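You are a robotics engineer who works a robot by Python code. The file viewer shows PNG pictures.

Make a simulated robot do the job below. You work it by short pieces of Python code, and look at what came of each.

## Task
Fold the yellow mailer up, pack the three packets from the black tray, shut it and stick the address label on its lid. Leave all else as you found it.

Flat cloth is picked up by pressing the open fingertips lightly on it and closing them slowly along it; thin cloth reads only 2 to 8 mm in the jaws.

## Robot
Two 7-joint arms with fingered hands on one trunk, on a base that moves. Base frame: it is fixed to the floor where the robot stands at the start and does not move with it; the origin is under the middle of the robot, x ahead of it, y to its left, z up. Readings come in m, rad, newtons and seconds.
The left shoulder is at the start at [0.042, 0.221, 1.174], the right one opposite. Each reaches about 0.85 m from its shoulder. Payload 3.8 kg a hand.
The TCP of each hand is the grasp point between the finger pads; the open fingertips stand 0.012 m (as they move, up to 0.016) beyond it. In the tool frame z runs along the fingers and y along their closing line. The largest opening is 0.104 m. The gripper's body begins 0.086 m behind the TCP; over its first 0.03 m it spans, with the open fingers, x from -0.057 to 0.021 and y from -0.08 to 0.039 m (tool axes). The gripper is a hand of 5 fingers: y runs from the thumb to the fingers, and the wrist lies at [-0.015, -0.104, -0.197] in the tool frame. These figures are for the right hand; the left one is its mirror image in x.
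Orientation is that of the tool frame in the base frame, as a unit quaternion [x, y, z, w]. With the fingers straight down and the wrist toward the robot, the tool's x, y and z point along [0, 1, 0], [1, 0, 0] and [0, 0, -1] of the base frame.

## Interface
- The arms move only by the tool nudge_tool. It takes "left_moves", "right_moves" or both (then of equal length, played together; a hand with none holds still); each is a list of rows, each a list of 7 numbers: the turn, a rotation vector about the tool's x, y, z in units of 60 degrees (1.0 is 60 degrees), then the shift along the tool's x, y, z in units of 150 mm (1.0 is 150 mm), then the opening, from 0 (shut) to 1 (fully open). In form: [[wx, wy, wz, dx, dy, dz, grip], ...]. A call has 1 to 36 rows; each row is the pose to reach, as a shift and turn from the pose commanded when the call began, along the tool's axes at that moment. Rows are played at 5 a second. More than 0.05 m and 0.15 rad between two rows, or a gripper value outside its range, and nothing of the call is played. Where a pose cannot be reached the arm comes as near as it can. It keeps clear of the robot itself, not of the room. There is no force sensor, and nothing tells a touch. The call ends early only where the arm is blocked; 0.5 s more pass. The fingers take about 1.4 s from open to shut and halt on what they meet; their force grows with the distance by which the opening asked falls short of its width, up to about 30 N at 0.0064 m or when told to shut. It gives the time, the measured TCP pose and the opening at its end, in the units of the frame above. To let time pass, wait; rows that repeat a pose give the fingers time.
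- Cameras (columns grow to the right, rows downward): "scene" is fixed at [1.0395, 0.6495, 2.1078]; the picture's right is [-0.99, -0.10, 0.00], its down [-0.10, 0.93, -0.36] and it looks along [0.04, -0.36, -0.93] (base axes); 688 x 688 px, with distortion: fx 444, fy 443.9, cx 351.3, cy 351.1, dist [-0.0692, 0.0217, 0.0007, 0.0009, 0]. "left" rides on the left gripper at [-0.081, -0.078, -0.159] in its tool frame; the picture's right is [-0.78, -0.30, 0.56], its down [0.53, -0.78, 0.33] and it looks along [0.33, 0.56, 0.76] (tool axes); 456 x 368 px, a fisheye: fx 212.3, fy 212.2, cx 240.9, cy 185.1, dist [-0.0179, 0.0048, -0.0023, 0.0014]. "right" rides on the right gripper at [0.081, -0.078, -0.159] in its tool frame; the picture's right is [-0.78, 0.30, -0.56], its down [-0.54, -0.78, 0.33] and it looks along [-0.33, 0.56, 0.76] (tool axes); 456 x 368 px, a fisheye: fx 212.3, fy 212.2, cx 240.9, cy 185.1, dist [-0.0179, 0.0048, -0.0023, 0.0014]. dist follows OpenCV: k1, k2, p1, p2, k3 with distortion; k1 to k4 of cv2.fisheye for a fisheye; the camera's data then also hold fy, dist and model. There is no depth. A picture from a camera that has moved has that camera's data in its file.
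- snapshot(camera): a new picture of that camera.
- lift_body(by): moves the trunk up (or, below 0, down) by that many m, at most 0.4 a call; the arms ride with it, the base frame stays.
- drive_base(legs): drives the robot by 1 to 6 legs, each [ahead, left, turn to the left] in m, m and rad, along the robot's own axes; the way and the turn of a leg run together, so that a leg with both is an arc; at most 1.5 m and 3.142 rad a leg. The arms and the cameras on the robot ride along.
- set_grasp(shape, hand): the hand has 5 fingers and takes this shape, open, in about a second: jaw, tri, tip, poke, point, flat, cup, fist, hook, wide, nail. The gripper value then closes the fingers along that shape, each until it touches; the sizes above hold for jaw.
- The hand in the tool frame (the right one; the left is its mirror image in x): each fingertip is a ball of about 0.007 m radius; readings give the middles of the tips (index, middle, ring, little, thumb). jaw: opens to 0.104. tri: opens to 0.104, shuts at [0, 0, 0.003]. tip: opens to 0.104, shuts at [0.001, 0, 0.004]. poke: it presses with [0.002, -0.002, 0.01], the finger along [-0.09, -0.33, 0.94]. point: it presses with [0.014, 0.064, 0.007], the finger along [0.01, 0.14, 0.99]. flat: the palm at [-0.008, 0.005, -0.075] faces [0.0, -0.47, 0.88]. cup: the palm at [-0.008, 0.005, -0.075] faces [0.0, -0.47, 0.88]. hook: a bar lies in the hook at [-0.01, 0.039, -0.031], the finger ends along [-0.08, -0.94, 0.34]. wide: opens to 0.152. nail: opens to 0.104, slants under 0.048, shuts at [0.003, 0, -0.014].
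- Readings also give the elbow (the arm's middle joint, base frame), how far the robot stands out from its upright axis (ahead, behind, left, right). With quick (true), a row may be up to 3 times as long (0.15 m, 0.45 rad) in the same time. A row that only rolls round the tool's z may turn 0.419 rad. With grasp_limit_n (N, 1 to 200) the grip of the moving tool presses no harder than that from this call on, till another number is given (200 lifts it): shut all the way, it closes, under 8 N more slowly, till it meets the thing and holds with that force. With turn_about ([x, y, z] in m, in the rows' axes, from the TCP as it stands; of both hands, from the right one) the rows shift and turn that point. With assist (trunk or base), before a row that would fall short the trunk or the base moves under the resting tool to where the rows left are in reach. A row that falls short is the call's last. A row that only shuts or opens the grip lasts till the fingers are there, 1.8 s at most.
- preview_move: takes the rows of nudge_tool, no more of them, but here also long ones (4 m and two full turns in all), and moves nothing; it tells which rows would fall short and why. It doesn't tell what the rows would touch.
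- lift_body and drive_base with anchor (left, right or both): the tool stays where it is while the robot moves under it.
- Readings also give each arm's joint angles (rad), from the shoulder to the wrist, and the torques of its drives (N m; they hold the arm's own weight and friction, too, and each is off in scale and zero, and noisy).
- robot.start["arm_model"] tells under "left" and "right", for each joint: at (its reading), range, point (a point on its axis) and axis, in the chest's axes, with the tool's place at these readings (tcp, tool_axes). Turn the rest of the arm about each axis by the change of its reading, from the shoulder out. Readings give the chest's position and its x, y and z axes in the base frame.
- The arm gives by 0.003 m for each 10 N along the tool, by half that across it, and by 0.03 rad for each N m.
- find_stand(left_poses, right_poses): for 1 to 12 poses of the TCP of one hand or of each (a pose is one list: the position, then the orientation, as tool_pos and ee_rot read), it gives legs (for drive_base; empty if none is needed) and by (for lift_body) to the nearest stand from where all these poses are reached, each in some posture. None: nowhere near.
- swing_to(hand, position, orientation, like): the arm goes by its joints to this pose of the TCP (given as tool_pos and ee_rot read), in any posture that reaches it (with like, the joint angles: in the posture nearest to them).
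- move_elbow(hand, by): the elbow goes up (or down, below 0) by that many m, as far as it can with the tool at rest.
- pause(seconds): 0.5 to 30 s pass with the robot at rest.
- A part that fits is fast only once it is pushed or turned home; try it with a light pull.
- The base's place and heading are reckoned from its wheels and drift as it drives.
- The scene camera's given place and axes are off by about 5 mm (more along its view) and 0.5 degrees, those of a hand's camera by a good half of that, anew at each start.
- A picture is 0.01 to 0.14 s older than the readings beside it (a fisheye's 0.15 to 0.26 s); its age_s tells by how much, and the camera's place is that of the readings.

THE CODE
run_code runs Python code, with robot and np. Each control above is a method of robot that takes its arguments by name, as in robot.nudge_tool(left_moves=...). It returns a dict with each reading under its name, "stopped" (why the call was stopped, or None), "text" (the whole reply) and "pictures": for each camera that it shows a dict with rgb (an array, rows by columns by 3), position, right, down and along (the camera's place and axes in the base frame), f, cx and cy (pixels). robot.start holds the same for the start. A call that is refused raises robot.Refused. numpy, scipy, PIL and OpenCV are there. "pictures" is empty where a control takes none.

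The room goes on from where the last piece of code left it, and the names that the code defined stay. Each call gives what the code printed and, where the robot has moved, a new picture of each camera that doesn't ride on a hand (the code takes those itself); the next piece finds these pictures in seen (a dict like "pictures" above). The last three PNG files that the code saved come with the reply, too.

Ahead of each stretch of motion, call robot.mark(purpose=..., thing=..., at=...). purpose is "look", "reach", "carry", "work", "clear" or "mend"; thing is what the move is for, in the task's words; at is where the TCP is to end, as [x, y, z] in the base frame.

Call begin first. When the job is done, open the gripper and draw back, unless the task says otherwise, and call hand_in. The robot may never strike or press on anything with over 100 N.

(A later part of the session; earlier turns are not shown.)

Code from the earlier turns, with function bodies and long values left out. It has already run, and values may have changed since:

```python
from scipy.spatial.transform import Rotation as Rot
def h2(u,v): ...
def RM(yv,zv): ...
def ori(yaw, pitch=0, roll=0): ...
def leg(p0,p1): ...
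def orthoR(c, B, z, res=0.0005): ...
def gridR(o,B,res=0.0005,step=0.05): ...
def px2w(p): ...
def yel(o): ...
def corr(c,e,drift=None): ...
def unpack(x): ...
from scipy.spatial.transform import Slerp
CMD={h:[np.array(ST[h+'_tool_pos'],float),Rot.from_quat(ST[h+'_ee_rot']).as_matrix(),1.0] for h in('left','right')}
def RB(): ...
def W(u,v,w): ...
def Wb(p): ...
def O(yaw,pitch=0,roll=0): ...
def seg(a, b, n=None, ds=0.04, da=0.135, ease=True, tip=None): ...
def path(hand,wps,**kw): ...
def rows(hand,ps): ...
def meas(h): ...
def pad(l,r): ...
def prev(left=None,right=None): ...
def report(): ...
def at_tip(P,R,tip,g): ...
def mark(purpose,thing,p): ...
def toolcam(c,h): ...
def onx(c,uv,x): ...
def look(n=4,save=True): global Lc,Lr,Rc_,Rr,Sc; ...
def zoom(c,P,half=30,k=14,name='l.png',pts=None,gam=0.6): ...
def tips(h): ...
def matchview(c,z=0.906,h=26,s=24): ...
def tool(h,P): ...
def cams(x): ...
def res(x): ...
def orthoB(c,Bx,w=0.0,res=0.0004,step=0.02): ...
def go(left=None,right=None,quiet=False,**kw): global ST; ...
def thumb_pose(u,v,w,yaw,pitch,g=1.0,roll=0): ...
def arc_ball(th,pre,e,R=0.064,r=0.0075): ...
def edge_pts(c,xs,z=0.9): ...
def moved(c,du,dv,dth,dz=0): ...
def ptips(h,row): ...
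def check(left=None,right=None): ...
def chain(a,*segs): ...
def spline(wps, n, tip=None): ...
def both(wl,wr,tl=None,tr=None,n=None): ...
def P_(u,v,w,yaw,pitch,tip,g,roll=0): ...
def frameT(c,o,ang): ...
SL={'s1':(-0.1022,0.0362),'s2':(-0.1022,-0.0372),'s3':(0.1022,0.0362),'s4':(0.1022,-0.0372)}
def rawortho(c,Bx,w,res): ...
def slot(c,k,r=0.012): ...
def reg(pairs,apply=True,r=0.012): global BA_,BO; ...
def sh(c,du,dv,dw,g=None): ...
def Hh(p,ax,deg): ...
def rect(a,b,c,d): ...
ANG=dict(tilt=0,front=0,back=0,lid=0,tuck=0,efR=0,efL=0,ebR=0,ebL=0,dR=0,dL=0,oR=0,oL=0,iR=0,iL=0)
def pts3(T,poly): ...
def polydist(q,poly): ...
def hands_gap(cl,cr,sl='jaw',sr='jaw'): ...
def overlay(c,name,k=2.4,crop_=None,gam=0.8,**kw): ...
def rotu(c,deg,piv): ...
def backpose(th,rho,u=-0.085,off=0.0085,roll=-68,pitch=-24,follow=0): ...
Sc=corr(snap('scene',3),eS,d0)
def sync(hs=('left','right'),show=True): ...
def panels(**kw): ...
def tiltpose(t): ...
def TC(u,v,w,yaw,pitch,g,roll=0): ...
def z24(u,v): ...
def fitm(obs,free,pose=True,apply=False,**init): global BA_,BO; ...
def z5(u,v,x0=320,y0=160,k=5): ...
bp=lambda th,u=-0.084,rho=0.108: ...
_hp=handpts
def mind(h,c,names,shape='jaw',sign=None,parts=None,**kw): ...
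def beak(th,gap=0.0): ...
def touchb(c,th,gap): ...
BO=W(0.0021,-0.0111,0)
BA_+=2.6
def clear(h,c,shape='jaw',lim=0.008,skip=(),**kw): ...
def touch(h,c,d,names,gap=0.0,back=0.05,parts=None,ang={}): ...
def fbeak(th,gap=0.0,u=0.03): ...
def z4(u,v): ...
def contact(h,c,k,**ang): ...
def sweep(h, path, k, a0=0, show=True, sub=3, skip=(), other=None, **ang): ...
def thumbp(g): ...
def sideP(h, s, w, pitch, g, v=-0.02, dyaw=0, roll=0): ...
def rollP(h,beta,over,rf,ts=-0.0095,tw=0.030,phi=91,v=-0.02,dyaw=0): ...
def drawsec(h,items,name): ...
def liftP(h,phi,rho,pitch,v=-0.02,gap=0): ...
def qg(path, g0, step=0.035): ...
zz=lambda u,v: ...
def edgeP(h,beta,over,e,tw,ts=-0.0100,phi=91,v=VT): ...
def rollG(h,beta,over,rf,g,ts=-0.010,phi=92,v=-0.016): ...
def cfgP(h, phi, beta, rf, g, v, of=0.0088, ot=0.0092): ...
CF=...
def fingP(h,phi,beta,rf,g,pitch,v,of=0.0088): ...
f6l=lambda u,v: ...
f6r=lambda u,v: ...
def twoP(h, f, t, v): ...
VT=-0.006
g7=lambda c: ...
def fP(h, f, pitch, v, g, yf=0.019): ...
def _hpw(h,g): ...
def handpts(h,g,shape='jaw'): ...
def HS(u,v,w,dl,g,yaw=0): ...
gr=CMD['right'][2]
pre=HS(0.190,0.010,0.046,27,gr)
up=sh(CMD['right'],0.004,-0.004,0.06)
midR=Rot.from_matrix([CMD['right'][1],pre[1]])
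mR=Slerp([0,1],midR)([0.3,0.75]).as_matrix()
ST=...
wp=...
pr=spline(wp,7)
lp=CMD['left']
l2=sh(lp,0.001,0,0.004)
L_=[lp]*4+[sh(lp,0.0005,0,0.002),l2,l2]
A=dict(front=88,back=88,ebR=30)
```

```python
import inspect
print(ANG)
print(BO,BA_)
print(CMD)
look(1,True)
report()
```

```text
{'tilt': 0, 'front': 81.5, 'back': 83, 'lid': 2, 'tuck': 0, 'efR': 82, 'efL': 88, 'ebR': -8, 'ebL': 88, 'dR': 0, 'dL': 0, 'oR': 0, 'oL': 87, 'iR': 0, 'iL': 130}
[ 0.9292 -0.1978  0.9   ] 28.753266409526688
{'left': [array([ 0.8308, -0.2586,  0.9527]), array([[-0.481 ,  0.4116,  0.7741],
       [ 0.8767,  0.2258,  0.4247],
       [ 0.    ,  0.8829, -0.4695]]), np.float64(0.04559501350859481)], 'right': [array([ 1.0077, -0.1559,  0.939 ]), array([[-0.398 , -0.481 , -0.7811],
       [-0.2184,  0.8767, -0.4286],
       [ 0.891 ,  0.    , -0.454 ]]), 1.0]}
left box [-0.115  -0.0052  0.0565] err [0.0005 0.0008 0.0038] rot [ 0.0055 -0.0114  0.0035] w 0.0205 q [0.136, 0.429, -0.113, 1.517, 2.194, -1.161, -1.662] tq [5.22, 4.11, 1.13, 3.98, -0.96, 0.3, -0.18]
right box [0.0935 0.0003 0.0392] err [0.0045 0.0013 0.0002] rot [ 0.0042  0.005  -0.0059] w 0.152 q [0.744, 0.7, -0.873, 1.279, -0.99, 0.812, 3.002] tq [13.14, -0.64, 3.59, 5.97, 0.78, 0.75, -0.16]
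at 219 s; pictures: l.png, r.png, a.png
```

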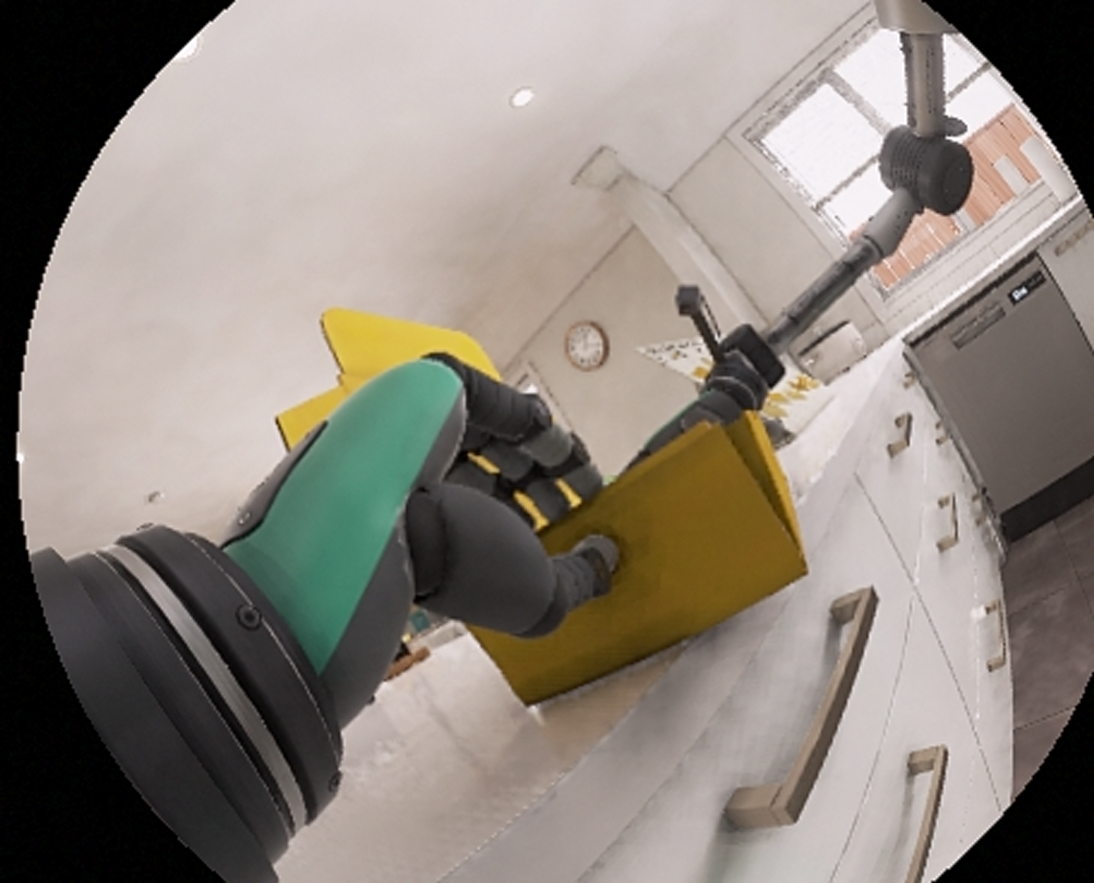

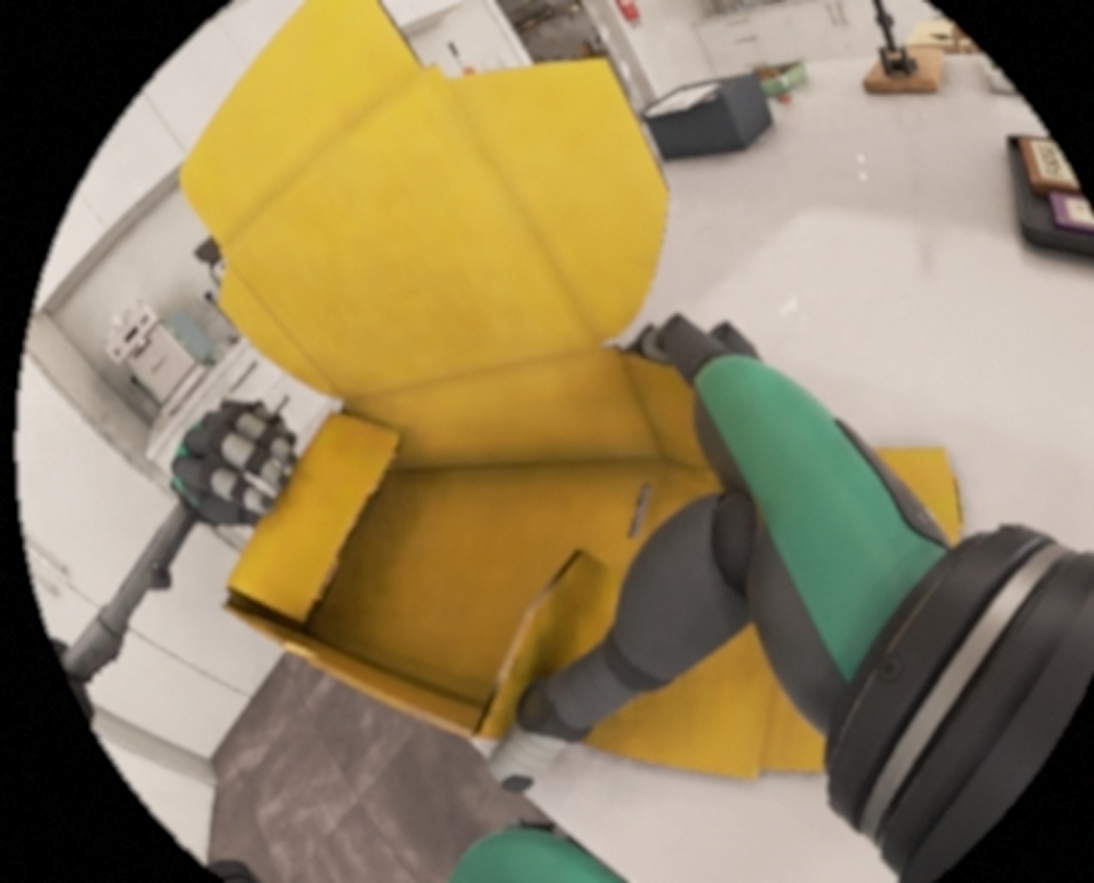

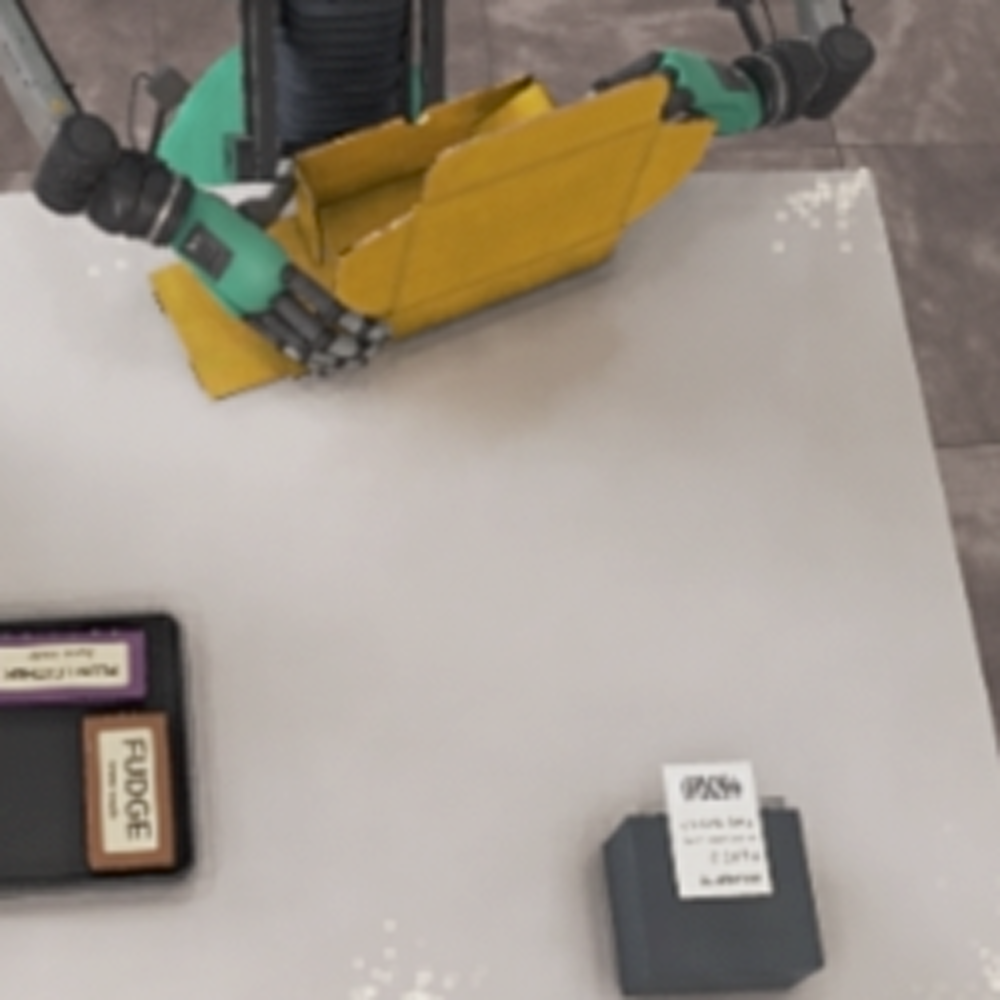

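```python
import dis
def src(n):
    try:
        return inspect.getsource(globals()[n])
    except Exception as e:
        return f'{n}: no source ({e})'
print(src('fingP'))
print(tips('left')); print(tips('right'))
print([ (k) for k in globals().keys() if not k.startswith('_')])
```

```text
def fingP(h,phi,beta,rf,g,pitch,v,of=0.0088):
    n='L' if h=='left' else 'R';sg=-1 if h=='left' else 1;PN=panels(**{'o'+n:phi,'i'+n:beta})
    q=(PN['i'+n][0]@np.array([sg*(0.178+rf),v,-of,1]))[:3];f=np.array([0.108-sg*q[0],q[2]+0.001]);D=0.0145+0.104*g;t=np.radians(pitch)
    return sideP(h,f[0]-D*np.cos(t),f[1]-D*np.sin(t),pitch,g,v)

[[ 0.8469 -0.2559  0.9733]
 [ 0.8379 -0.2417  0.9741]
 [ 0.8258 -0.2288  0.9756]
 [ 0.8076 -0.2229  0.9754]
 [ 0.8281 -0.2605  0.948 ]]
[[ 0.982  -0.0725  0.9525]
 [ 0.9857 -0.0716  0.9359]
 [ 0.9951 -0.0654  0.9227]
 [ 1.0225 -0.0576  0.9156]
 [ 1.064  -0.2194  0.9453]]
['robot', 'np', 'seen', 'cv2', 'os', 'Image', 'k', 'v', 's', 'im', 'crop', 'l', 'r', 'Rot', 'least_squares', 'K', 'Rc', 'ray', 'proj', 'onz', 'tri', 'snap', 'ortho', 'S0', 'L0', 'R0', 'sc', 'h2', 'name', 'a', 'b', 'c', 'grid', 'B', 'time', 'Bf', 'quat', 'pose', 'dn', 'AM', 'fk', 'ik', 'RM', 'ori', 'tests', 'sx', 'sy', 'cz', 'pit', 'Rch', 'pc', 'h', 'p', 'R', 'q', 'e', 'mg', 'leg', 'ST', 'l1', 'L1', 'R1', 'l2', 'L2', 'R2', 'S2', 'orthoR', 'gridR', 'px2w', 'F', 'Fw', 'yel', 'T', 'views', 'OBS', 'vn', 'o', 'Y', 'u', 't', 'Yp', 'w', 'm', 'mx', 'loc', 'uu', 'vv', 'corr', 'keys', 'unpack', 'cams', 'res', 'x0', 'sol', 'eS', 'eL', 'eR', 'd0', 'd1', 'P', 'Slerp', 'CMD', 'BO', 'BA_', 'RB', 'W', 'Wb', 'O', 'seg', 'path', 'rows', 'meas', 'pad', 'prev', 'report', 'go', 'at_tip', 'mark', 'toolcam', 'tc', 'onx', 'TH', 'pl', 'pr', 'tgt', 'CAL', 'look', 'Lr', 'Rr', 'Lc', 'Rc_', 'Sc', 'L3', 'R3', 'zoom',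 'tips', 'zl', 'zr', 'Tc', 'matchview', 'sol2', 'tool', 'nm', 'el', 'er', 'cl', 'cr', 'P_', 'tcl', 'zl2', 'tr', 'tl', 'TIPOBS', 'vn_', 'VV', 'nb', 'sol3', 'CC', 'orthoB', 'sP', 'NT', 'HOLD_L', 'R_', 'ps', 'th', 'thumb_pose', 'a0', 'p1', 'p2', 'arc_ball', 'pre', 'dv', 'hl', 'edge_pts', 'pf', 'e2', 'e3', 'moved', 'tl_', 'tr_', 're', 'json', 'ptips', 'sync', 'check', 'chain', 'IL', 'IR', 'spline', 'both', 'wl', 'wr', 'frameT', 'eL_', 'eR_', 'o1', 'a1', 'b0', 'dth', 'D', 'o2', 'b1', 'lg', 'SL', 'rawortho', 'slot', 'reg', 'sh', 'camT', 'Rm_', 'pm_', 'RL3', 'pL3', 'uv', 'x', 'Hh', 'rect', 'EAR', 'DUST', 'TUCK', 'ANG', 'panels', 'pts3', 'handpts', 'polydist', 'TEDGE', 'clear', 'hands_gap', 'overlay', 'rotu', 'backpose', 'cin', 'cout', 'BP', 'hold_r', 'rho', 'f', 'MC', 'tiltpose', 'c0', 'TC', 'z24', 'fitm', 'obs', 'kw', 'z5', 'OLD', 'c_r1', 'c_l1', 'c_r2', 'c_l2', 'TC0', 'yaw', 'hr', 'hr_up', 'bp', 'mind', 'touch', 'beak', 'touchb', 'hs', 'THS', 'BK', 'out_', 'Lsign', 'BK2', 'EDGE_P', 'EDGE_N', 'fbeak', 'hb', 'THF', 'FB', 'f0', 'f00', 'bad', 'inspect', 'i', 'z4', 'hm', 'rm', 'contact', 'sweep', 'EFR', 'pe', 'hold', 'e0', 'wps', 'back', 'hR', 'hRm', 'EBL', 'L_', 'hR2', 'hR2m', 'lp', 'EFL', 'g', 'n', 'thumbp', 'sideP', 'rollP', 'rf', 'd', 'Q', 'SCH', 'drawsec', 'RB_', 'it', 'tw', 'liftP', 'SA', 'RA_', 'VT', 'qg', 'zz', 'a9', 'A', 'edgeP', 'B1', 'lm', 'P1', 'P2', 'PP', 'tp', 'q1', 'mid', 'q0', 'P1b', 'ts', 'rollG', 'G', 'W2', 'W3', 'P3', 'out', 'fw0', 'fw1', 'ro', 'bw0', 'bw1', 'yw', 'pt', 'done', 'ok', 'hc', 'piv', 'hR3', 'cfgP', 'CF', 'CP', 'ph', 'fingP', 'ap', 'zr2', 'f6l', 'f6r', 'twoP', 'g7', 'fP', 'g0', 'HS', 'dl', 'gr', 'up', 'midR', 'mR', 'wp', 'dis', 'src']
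at 219 s; pictures: none, as the robot has not moved
```

```python
print(Wb(tips('left')));print(Wb(tips('right')))
for a in CF[4:]:
    c,p,rho,err=cfgP('left',*a,VT);print(a,'pitch %.1f rho %.4f err %.4f'%(p,rho,err),'tcp',Wb(c[0]),clear('left',c,oL=a[0],iL=a[1],front=90,back=90,lim=0.004))
print({k:v for k,v in ST.items() if k not in('text','pictures')})
```

```text
[[-0.1    -0.0113  0.0733]
 [-0.1012  0.0055  0.0741]
 [-0.1056  0.0225  0.0756]
 [-0.1186  0.0365  0.0754]
 [-0.1187 -0.0064  0.048 ]]
[[ 0.1066  0.0844  0.0525]
 [ 0.1103  0.0835  0.0359]
 [ 0.1215  0.0844  0.0227]
 [ 0.1493  0.078   0.0156]
 [ 0.1078 -0.0838  0.0453]]
(86, 74, 0.048, 0.58) pitch 43.5 rho 0.0434 err 0.0000 tcp [-0.0958 -0.006   0.0725] ['thumb-oL(out) 2', 'index-iL(out) 2', 'middle-iL(out) 1']
(87, 88, 0.046, 0.58) pitch 39.0 rho 0.0352 err 0.0000 tcp [-0.0925 -0.006   0.0625] ['thumb-efL(out) 4', 'thumb-oL(out) 2', 'index-iL(out) 2', 'middle-iL(out) 1']
(88, 103, 0.044, 0.54) pitch 33.0 rho 0.0304 err -0.0000 tcp [-0.0909 -0.006   0.0537] ['thumb-efL(out) 3', 'thumb-oL(out) 2', 'index-iL(out) 2', 'middle-iL(out) 2']
(88, 118, 0.042, 0.48) pitch 28.7 rho 0.0264 err 0.0000 tcp [-0.0919 -0.006   0.0461] ['thumb-efL(out) 3', 'thumb-oL(out) 2', 'index-iL(out) 2', 'middle-iL(out) 2']
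(89, 133, 0.04, 0.4) pitch 22.5 rho 0.0250 err 0.0000 tcp [-0.0934 -0.006   0.0402] ['thumb-efL(out) 2', 'thumb-oL(out) 2', 'index-iL(out) 2', 'middle-iL(out) 2']
(89, 148, 0.038, 0.31) pitch 16.6 rho 0.0252 err -0.0000 tcp [-0.0967 -0.006   0.0365] ['thumb-efL(out) 2', 'thumb-oL(out) 2', 'index-iL(out) 2', 'middle-iL(out) 2', 'ring-iL(out) 4']
(90, 162, 0.036, 0.22) pitch 6.2 rho 0.0288 err 0.0000 tcp [-0.0995 -0.006   0.0356] ['thumb-efL(out) 2', 'thumb-oL(out) 2', 'index-iL(out) 2', 'middle-iL(out) 1', 'ring-iL(out) 3']
(90, 176, 0.034, 0.13) pitch -0.0 rho 0.0300 err 0.0009 tcp [-0.1037 -0.006   0.0348] ['thumb-efL(out) 2', 'thumb-oL(out) 2', 'index-iL(out) 0', 'little-iL(out) 2', 'middle-iL(out) 0', 'ring-iL(out) 2']
{'stopped': None, 't': 218.8, 'left_tool_pos': [0.8308, -0.2577, 0.9565], 'left_ee_rot': [0.435, 0.735, 0.449, 0.262], 'left_gripper_width': 0.0205, 'left_shape': 'jaw', 'left_fingertips': [[-0.0061, 0.0218, 0.0056], [0.0107, 0.022, 0.0043], [0.0278, 0.0212, -0.0002], [0.0418, 0.015, -0.0116], [-0.0012, -0.0092, 0.0006]], 'left_joint angles': [0.136, 0.429, -0.113, 1.517, 2.194, -1.161, -1.662], 'left_joint torques': [5.22, 4.11, 1.13, 3.98, -0.96, 0.3, -0.18], 'left_elbow': [0.6669, -0.6786, 0.9812], 'right_tool_pos': [1.011, -0.1525, 0.9392], 'right_ee_rot': [-0.21, 0.825, -0.127, -0.509], 'right_gripper_width': 0.152, 'right_shape': 'wide', 'right_fingertips': [[0.0059, 0.0842, -0.017], [-0.0106, 0.0832, -0.0129], [-0.0274, 0.0841, -0.017], [-0.0462, 0.0779, -0.0386], [-0.0009, -0.084, -0.0161]], 'right_joint angles': [0.744, 0.7, -0.873, 1.279, -0.99, 0.812, 3.002], 'right_joint torques': [13.14, -0.64, 3.59, 5.97, 0.78, 0.75, -0.16], 'right_elbow': [1.3672, -0.442, 1.0777], "left joints allow a turn about the tool's z of": [1.92, -1.571], "right joints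 allow a turn about the tool's z of": [0.0, -0.873], 'trunk travel left (down, up)': [-0.321, 0.135], 'robot x, y, heading': [1.0137, -0.6955, 1.736], 'stands out': [0.642, 0.37, 0.403, 0.469], 'chest position': [1.0191, -0.7131, 1.2489], 'chest axes': [[-0.164, 0.9852, -0.0494], [-0.9864, -0.1641, 0.0007], [-0.0074, 0.0489, 0.9988]]}
at 219 s; pictures: none, as the robot has not moved
```

```python
c1=sideP('left',-0.0108,0.041,50,0.58,VT)
th0=CMD['left'][0]+CMD['left'][1]@thumbp(0.046);print(Wb(th0))
N=6;pl=[]
for i in range(1,N+1):
    t=i/N;gm=0.046+(0.58-0.046)*t
    s_=(0.108+Wb(th0)[0])*(1-t)+(-0.0108)*t;w_=Wb(th0)[2]*(1-t)+0.041*t
    c=sideP('left',s_,w_,62-12*t,gm,VT);c[2]=min(0.58,0.046+(0.58-0.046)*(i+0.7)/N);pl.append(c)
for c in pl: print(Wb(c[0]),round(c[2],2))
if check(pl):
    mark('mend','yellow mailer: left inner wall',pl[-1][0]);go(pl)
    look(2,True);print(Wb(tips('left')));print(Wb(tips('right')))
```

```text
[-0.1175 -0.006   0.0426]
[-0.1131 -0.006   0.0564] 0.2
[-0.1104 -0.006   0.0599] 0.29
[-0.1074 -0.006   0.0632] 0.38
[-0.1041 -0.006   0.0663] 0.46
[-0.1006 -0.006   0.0691] 0.55
[-0.0969 -0.006   0.0718] 0.58
t 220.5
left box [-0.0959 -0.004   0.0708] err [ 0.001  0.002 -0.001] rot [ 0.0021 -0.0003 -0.0026] w 0.0648 q [0.201, 0.562, -0.236, 1.682, 2.012, -0.986, -1.398] tq [9.84, 4.6, 4.13, 6.91, 0.88, 0.27, 0.03]
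right box [0.089  0.0001 0.0375] err [-0.      0.0011 -0.0015] rot [ 0.0042  0.0032 -0.0014] w 0.152 q [0.74, 0.696, -0.874, 1.283, -0.993, 0.812, 3.002] tq [15.36, 1.63, 6.14, 4.67, 0.77, -0.04, -0.12]
[[-0.0694 -0.0104  0.0963]
 [-0.0683  0.0072  0.0965]
 [-0.0717  0.0245  0.1001]
 [-0.0806  0.0387  0.1081]
 [-0.1231 -0.0036  0.0343]]
[[ 0.0991  0.0815  0.0504]
 [ 0.1054  0.0833  0.0342]
 [ 0.1165  0.084   0.0207]
 [ 0.1444  0.078   0.014 ]
 [ 0.1022 -0.083   0.0451]]
at 220 s; pictures: scene, l.png, r.png, a.png
```

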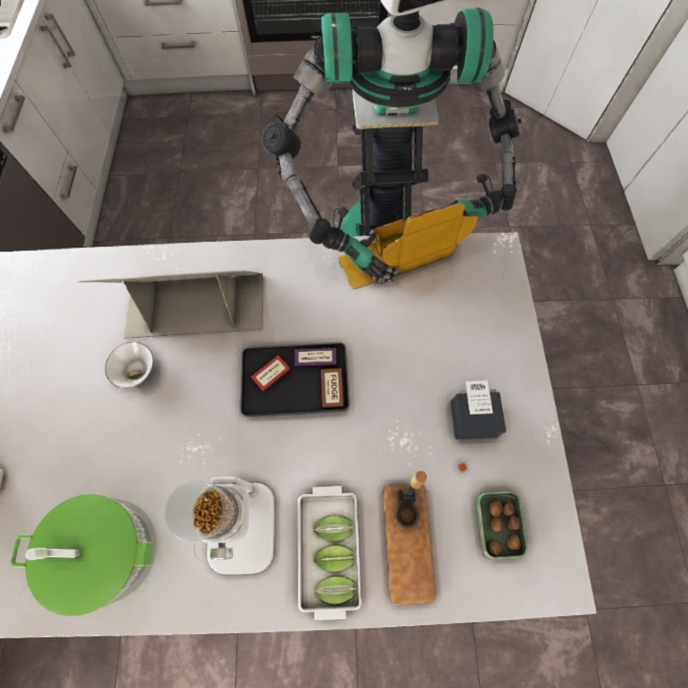

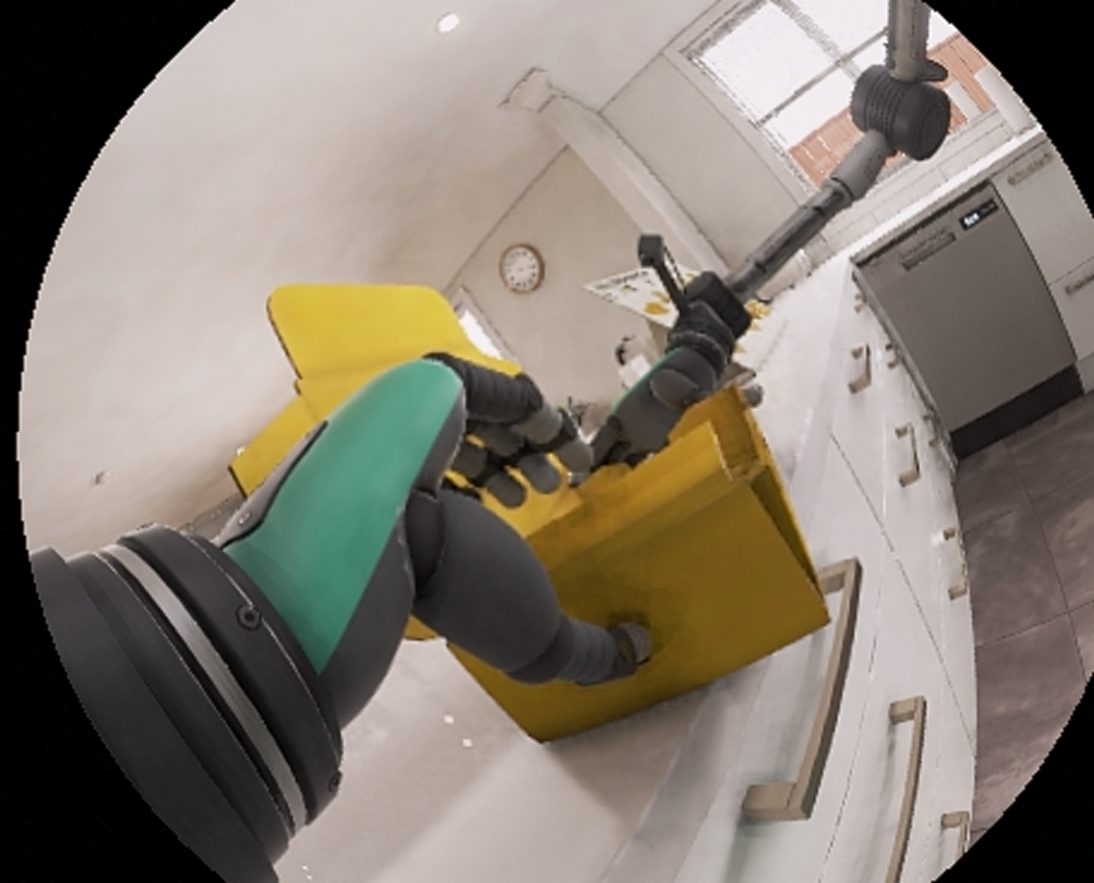

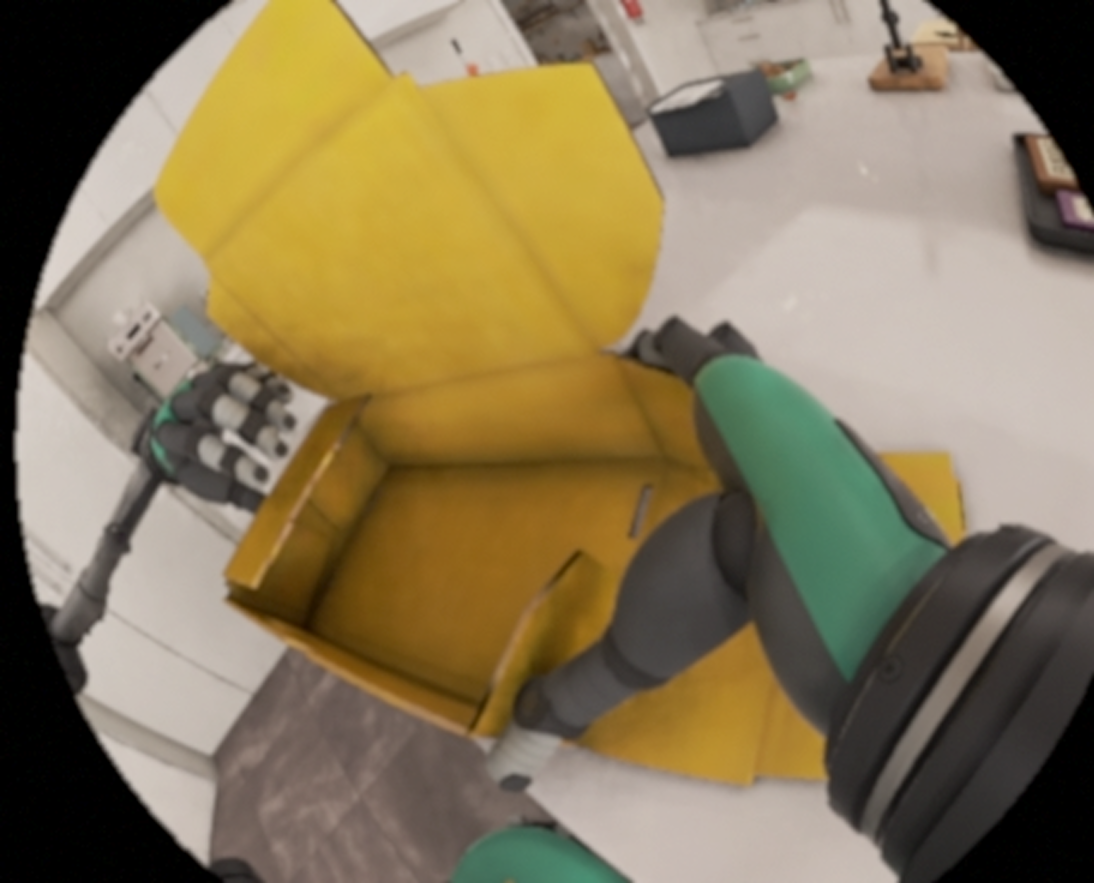

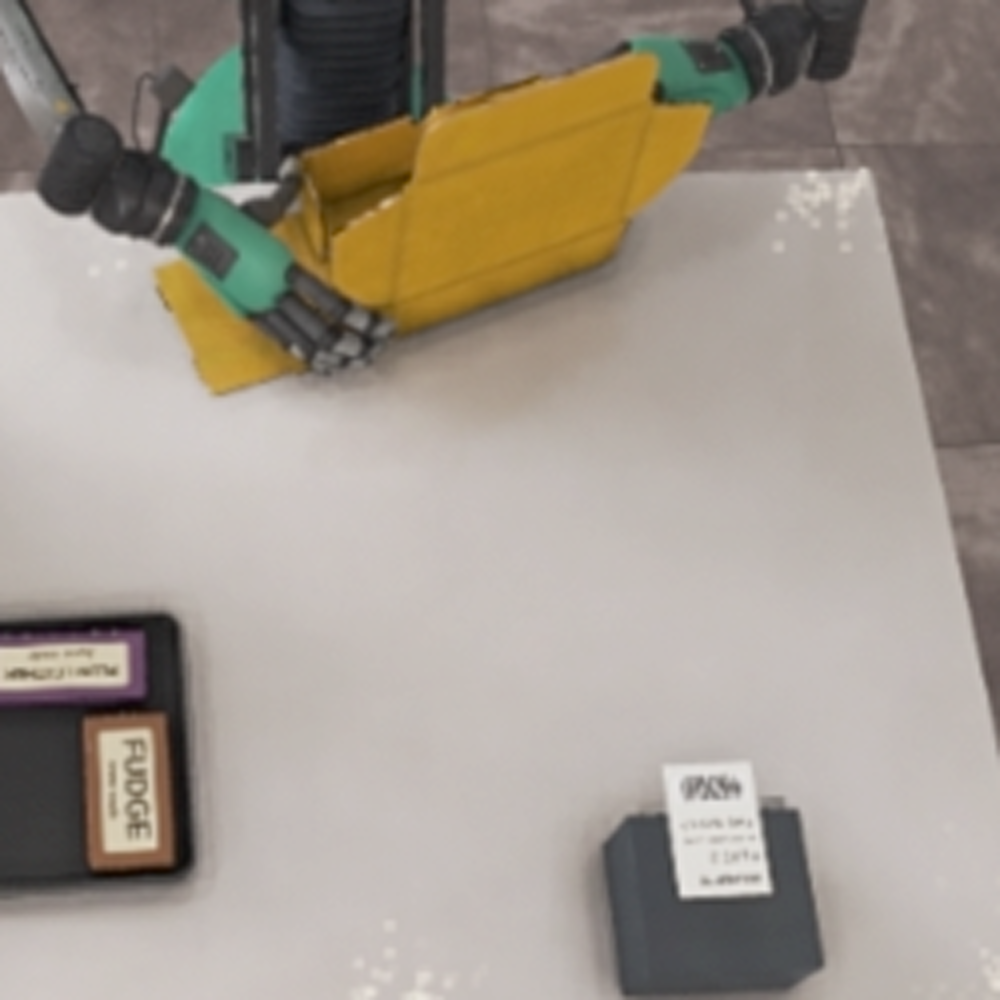

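```python
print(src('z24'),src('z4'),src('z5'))
obs=[(Rc_,'base',SL['s3'],z24(641,510)),(Rc_,'front',(-.1055,-.133),z24(227,599)),(Rc_,'front',(.1055,-.133),z24(472,735)),
(Lc,'base',(-.108,-.0695),z24(829,623)),(Lc,'base',(-.108,.0685),z24(541,742)),(Rc_,'oR',(.171,-.0695),z24(752,785)),
(Rc_,'lid',(.098,.265),z24(404,73)),(Rc_,'dR',(.151,.24),z24(596,64)),(Rc_,'tuck',(-.092,.302),z24(160,187)),(Lc,'oL',(-.171,-.0695),z24(737,489))]
r=fitm(obs[:8]+obs[9:],['front','back','oL'])
overlay(Rc_,'r.png',2.4,iL=85);overlay(Lc,'l.png',2.4,iL=85);overlay(Sc,'a.png',5,(320,160,520,320),iL=85)
```

```text
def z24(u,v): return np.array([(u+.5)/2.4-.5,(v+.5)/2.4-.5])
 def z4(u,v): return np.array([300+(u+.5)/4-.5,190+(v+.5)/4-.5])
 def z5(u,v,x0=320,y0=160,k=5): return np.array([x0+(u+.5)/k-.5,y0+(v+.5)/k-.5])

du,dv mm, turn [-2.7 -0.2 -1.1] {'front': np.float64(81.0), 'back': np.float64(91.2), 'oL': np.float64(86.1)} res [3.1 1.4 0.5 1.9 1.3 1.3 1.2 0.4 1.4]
at 220 s; pictures: r.png, l.png, a.png
```

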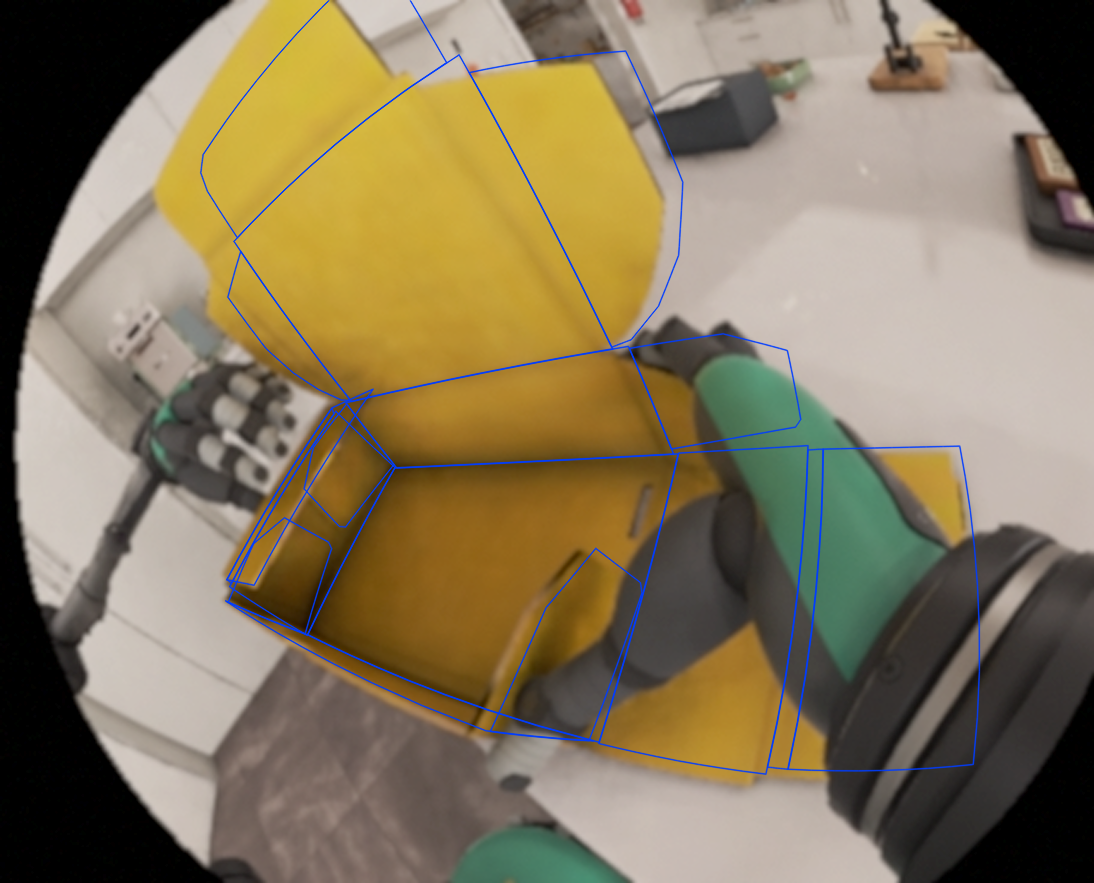

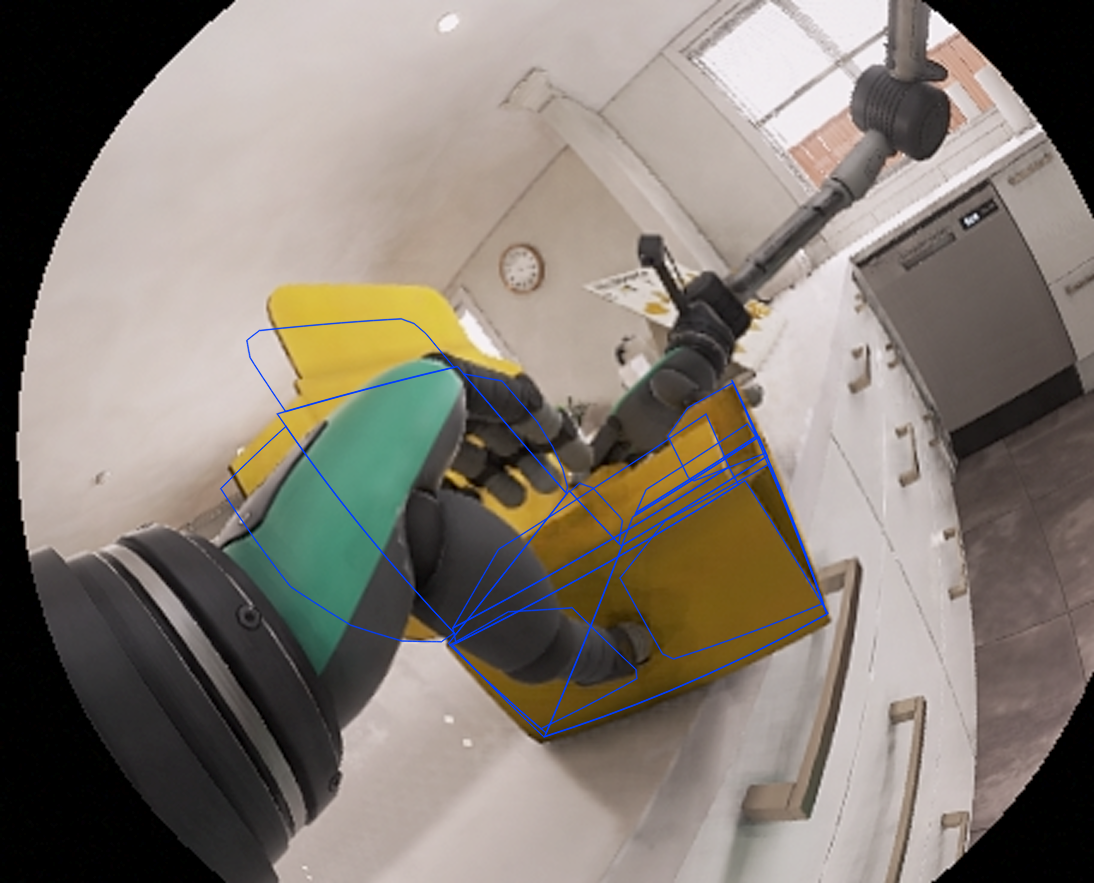

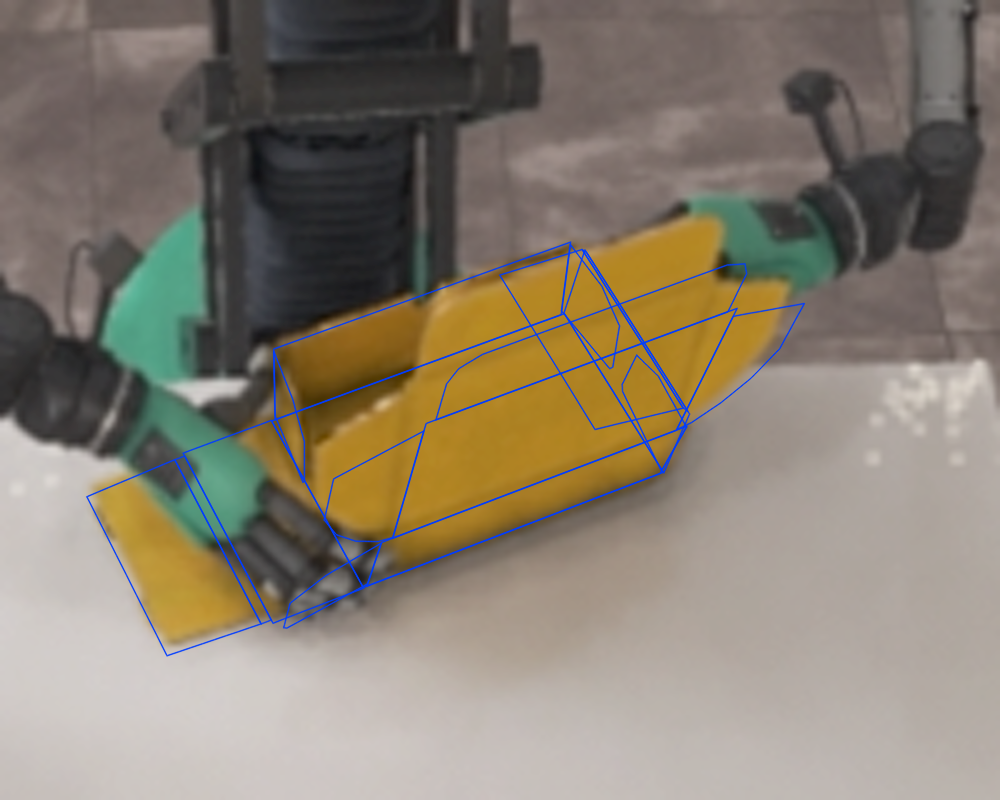

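```python
c=list(CMD['right']);c[2]=0.895
mark('work','yellow mailer: front and back walls',c[0]);go(None,[c,c])
look(2,True);print(Wb(tips('left')));print(Wb(tips('right')));print(ST['right_fingertips'])
```

```text
t 221.4
left box [-0.0966 -0.0045  0.0697] err [ 0.0003  0.0015 -0.0021] rot [0.0011 0.0032 0.0011] w 0.0624 q [0.201, 0.564, -0.234, 1.682, 2.012, -0.986, -1.398] tq [10.03, 3.32, 3.79, 7.34, 1.38, 0.26, 0.04]
right box [0.0913 0.0012 0.0379] err [ 0.0023  0.0022 -0.0011] rot [ 0.0015  0.0039 -0.002 ] w 0.1457 q [0.744, 0.696, -0.873, 1.279, -0.993, 0.815, 3.004] tq [14.67, 0.8, 5.13, 5.18, 0.88, 0.16, -0.2]
[[-0.07   -0.0108  0.0951]
 [-0.069   0.0068  0.0953]
 [-0.0724  0.0241  0.0989]
 [-0.0801  0.0379  0.1083]
 [-0.1208 -0.0052  0.0359]]
[[ 0.0984  0.0798  0.0489]
 [ 0.106   0.0794  0.0321]
 [ 0.1147  0.0788  0.0182]
 [ 0.1384  0.0712  0.0116]
 [ 0.1027 -0.0793  0.0448]]
[[0.0066, 0.0786, -0.0111], [-0.0118, 0.0782, -0.0103], [-0.0282, 0.0776, -0.0118], [-0.0447, 0.07, -0.03], [0.0011, -0.0805, -0.0135]]
at 222 s; pictures: scene, l.png, r.png, a.png
```

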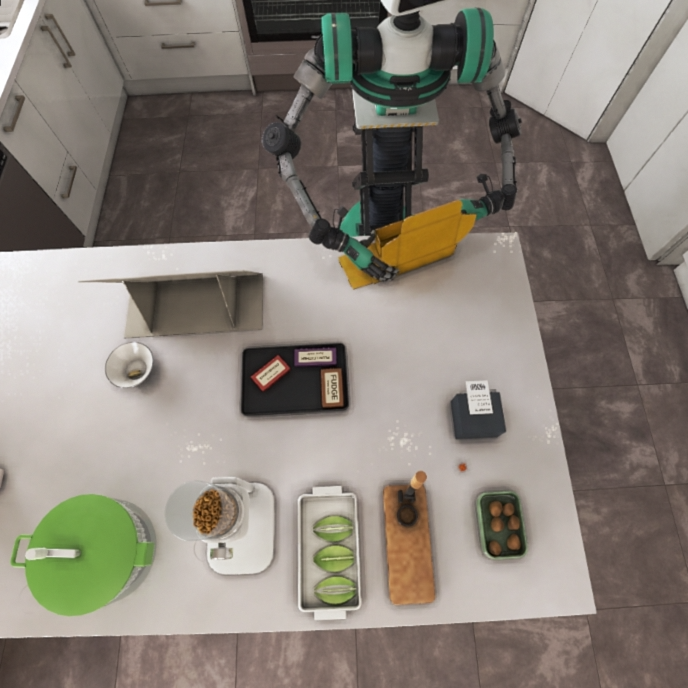

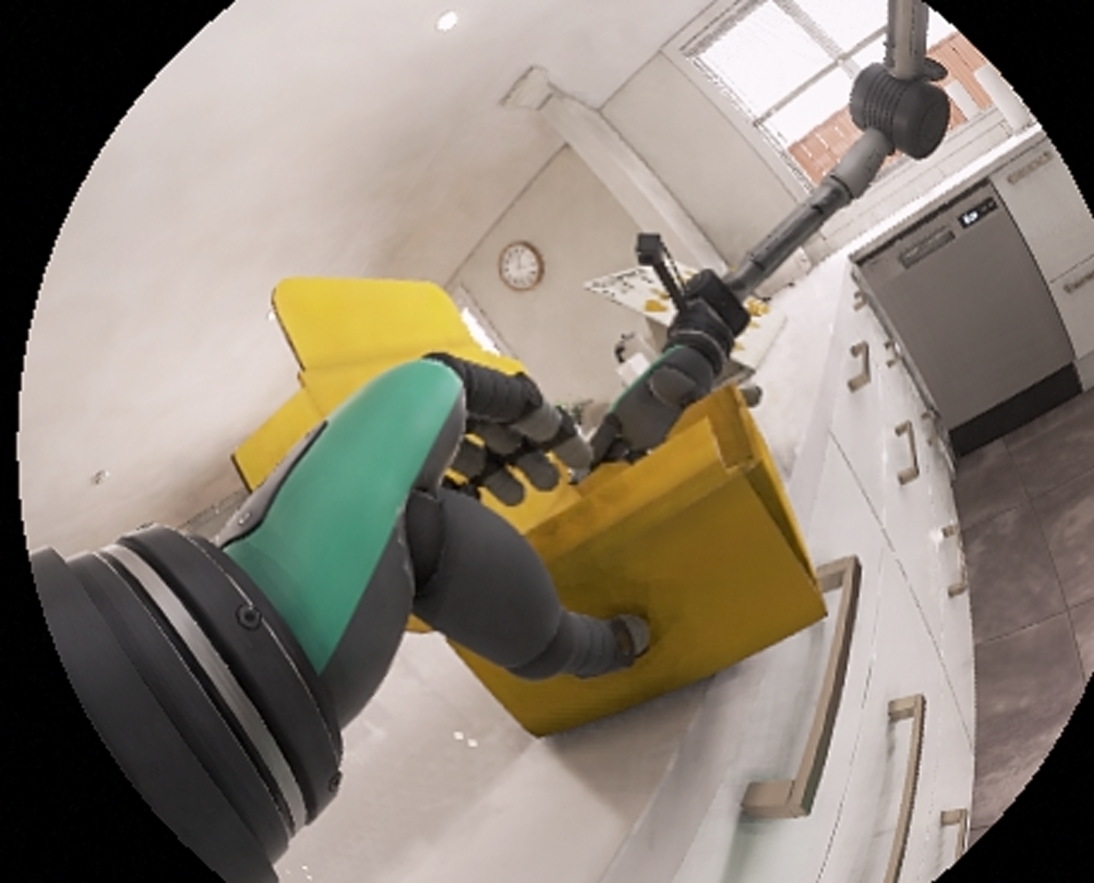

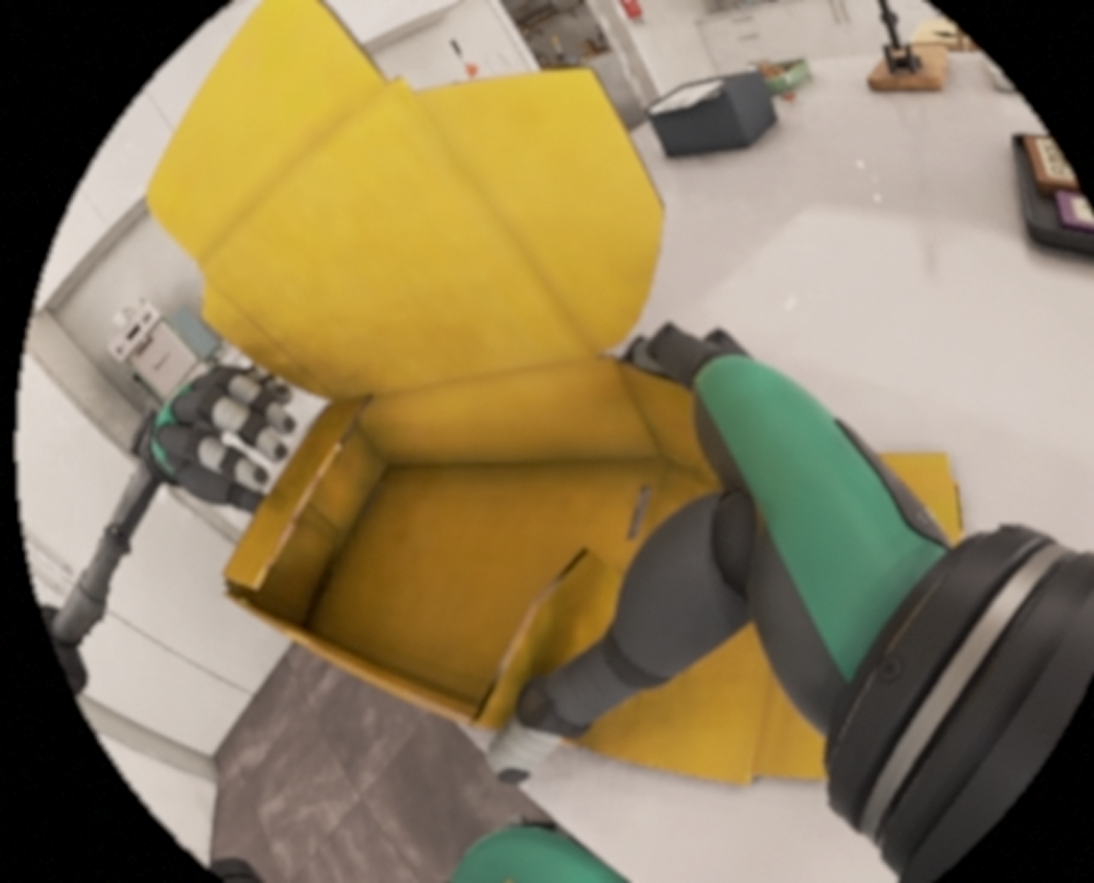

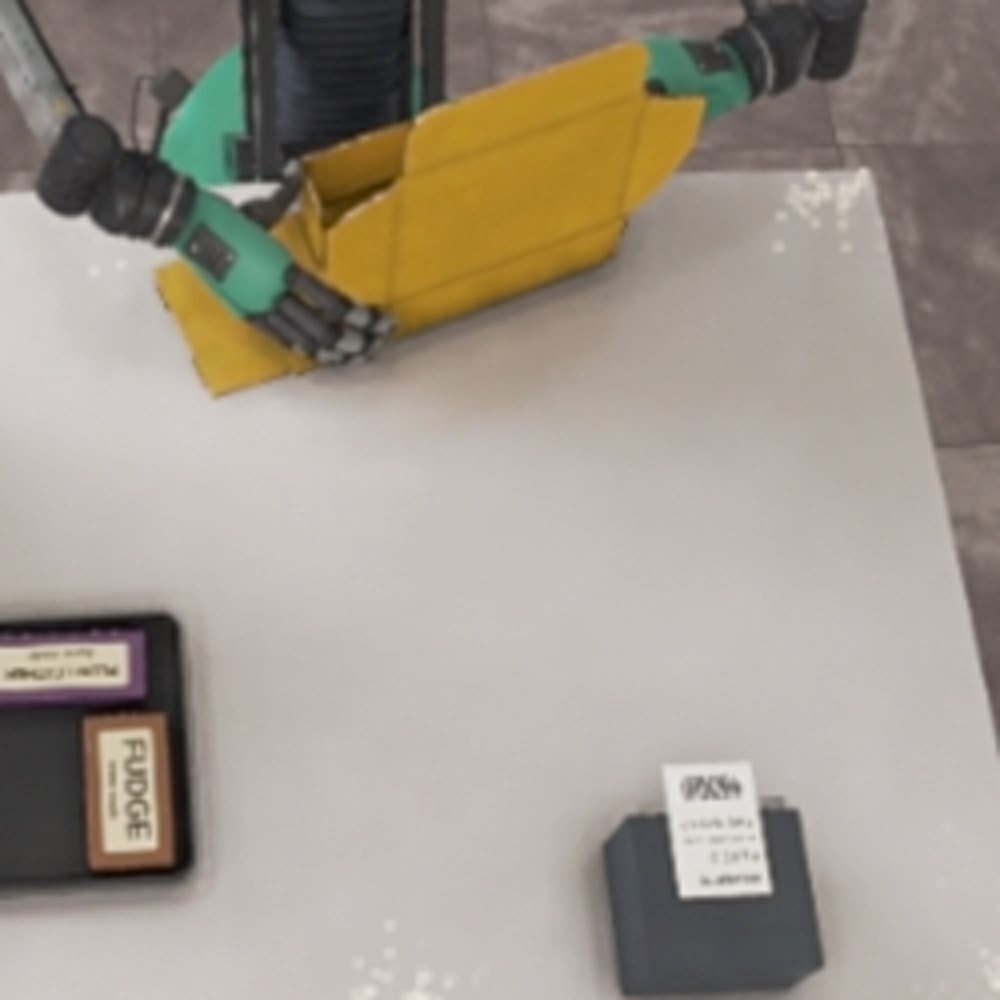

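```python
zr=zoom(Rc_,(135,215),55,9,'r.png',gam=0.65);zl=zoom(Lc,(310,215),55,9,'l.png',gam=0.65);zr2=zoom(Rc_,(255,175),45,11,'a.png',gam=0.65)
```

```text
r.png origin 80 160 k 9
l.png origin 255 160 k 9
a.png origin 210 130 k 11
at 222 s; pictures: r.png, l.png, a.png
```

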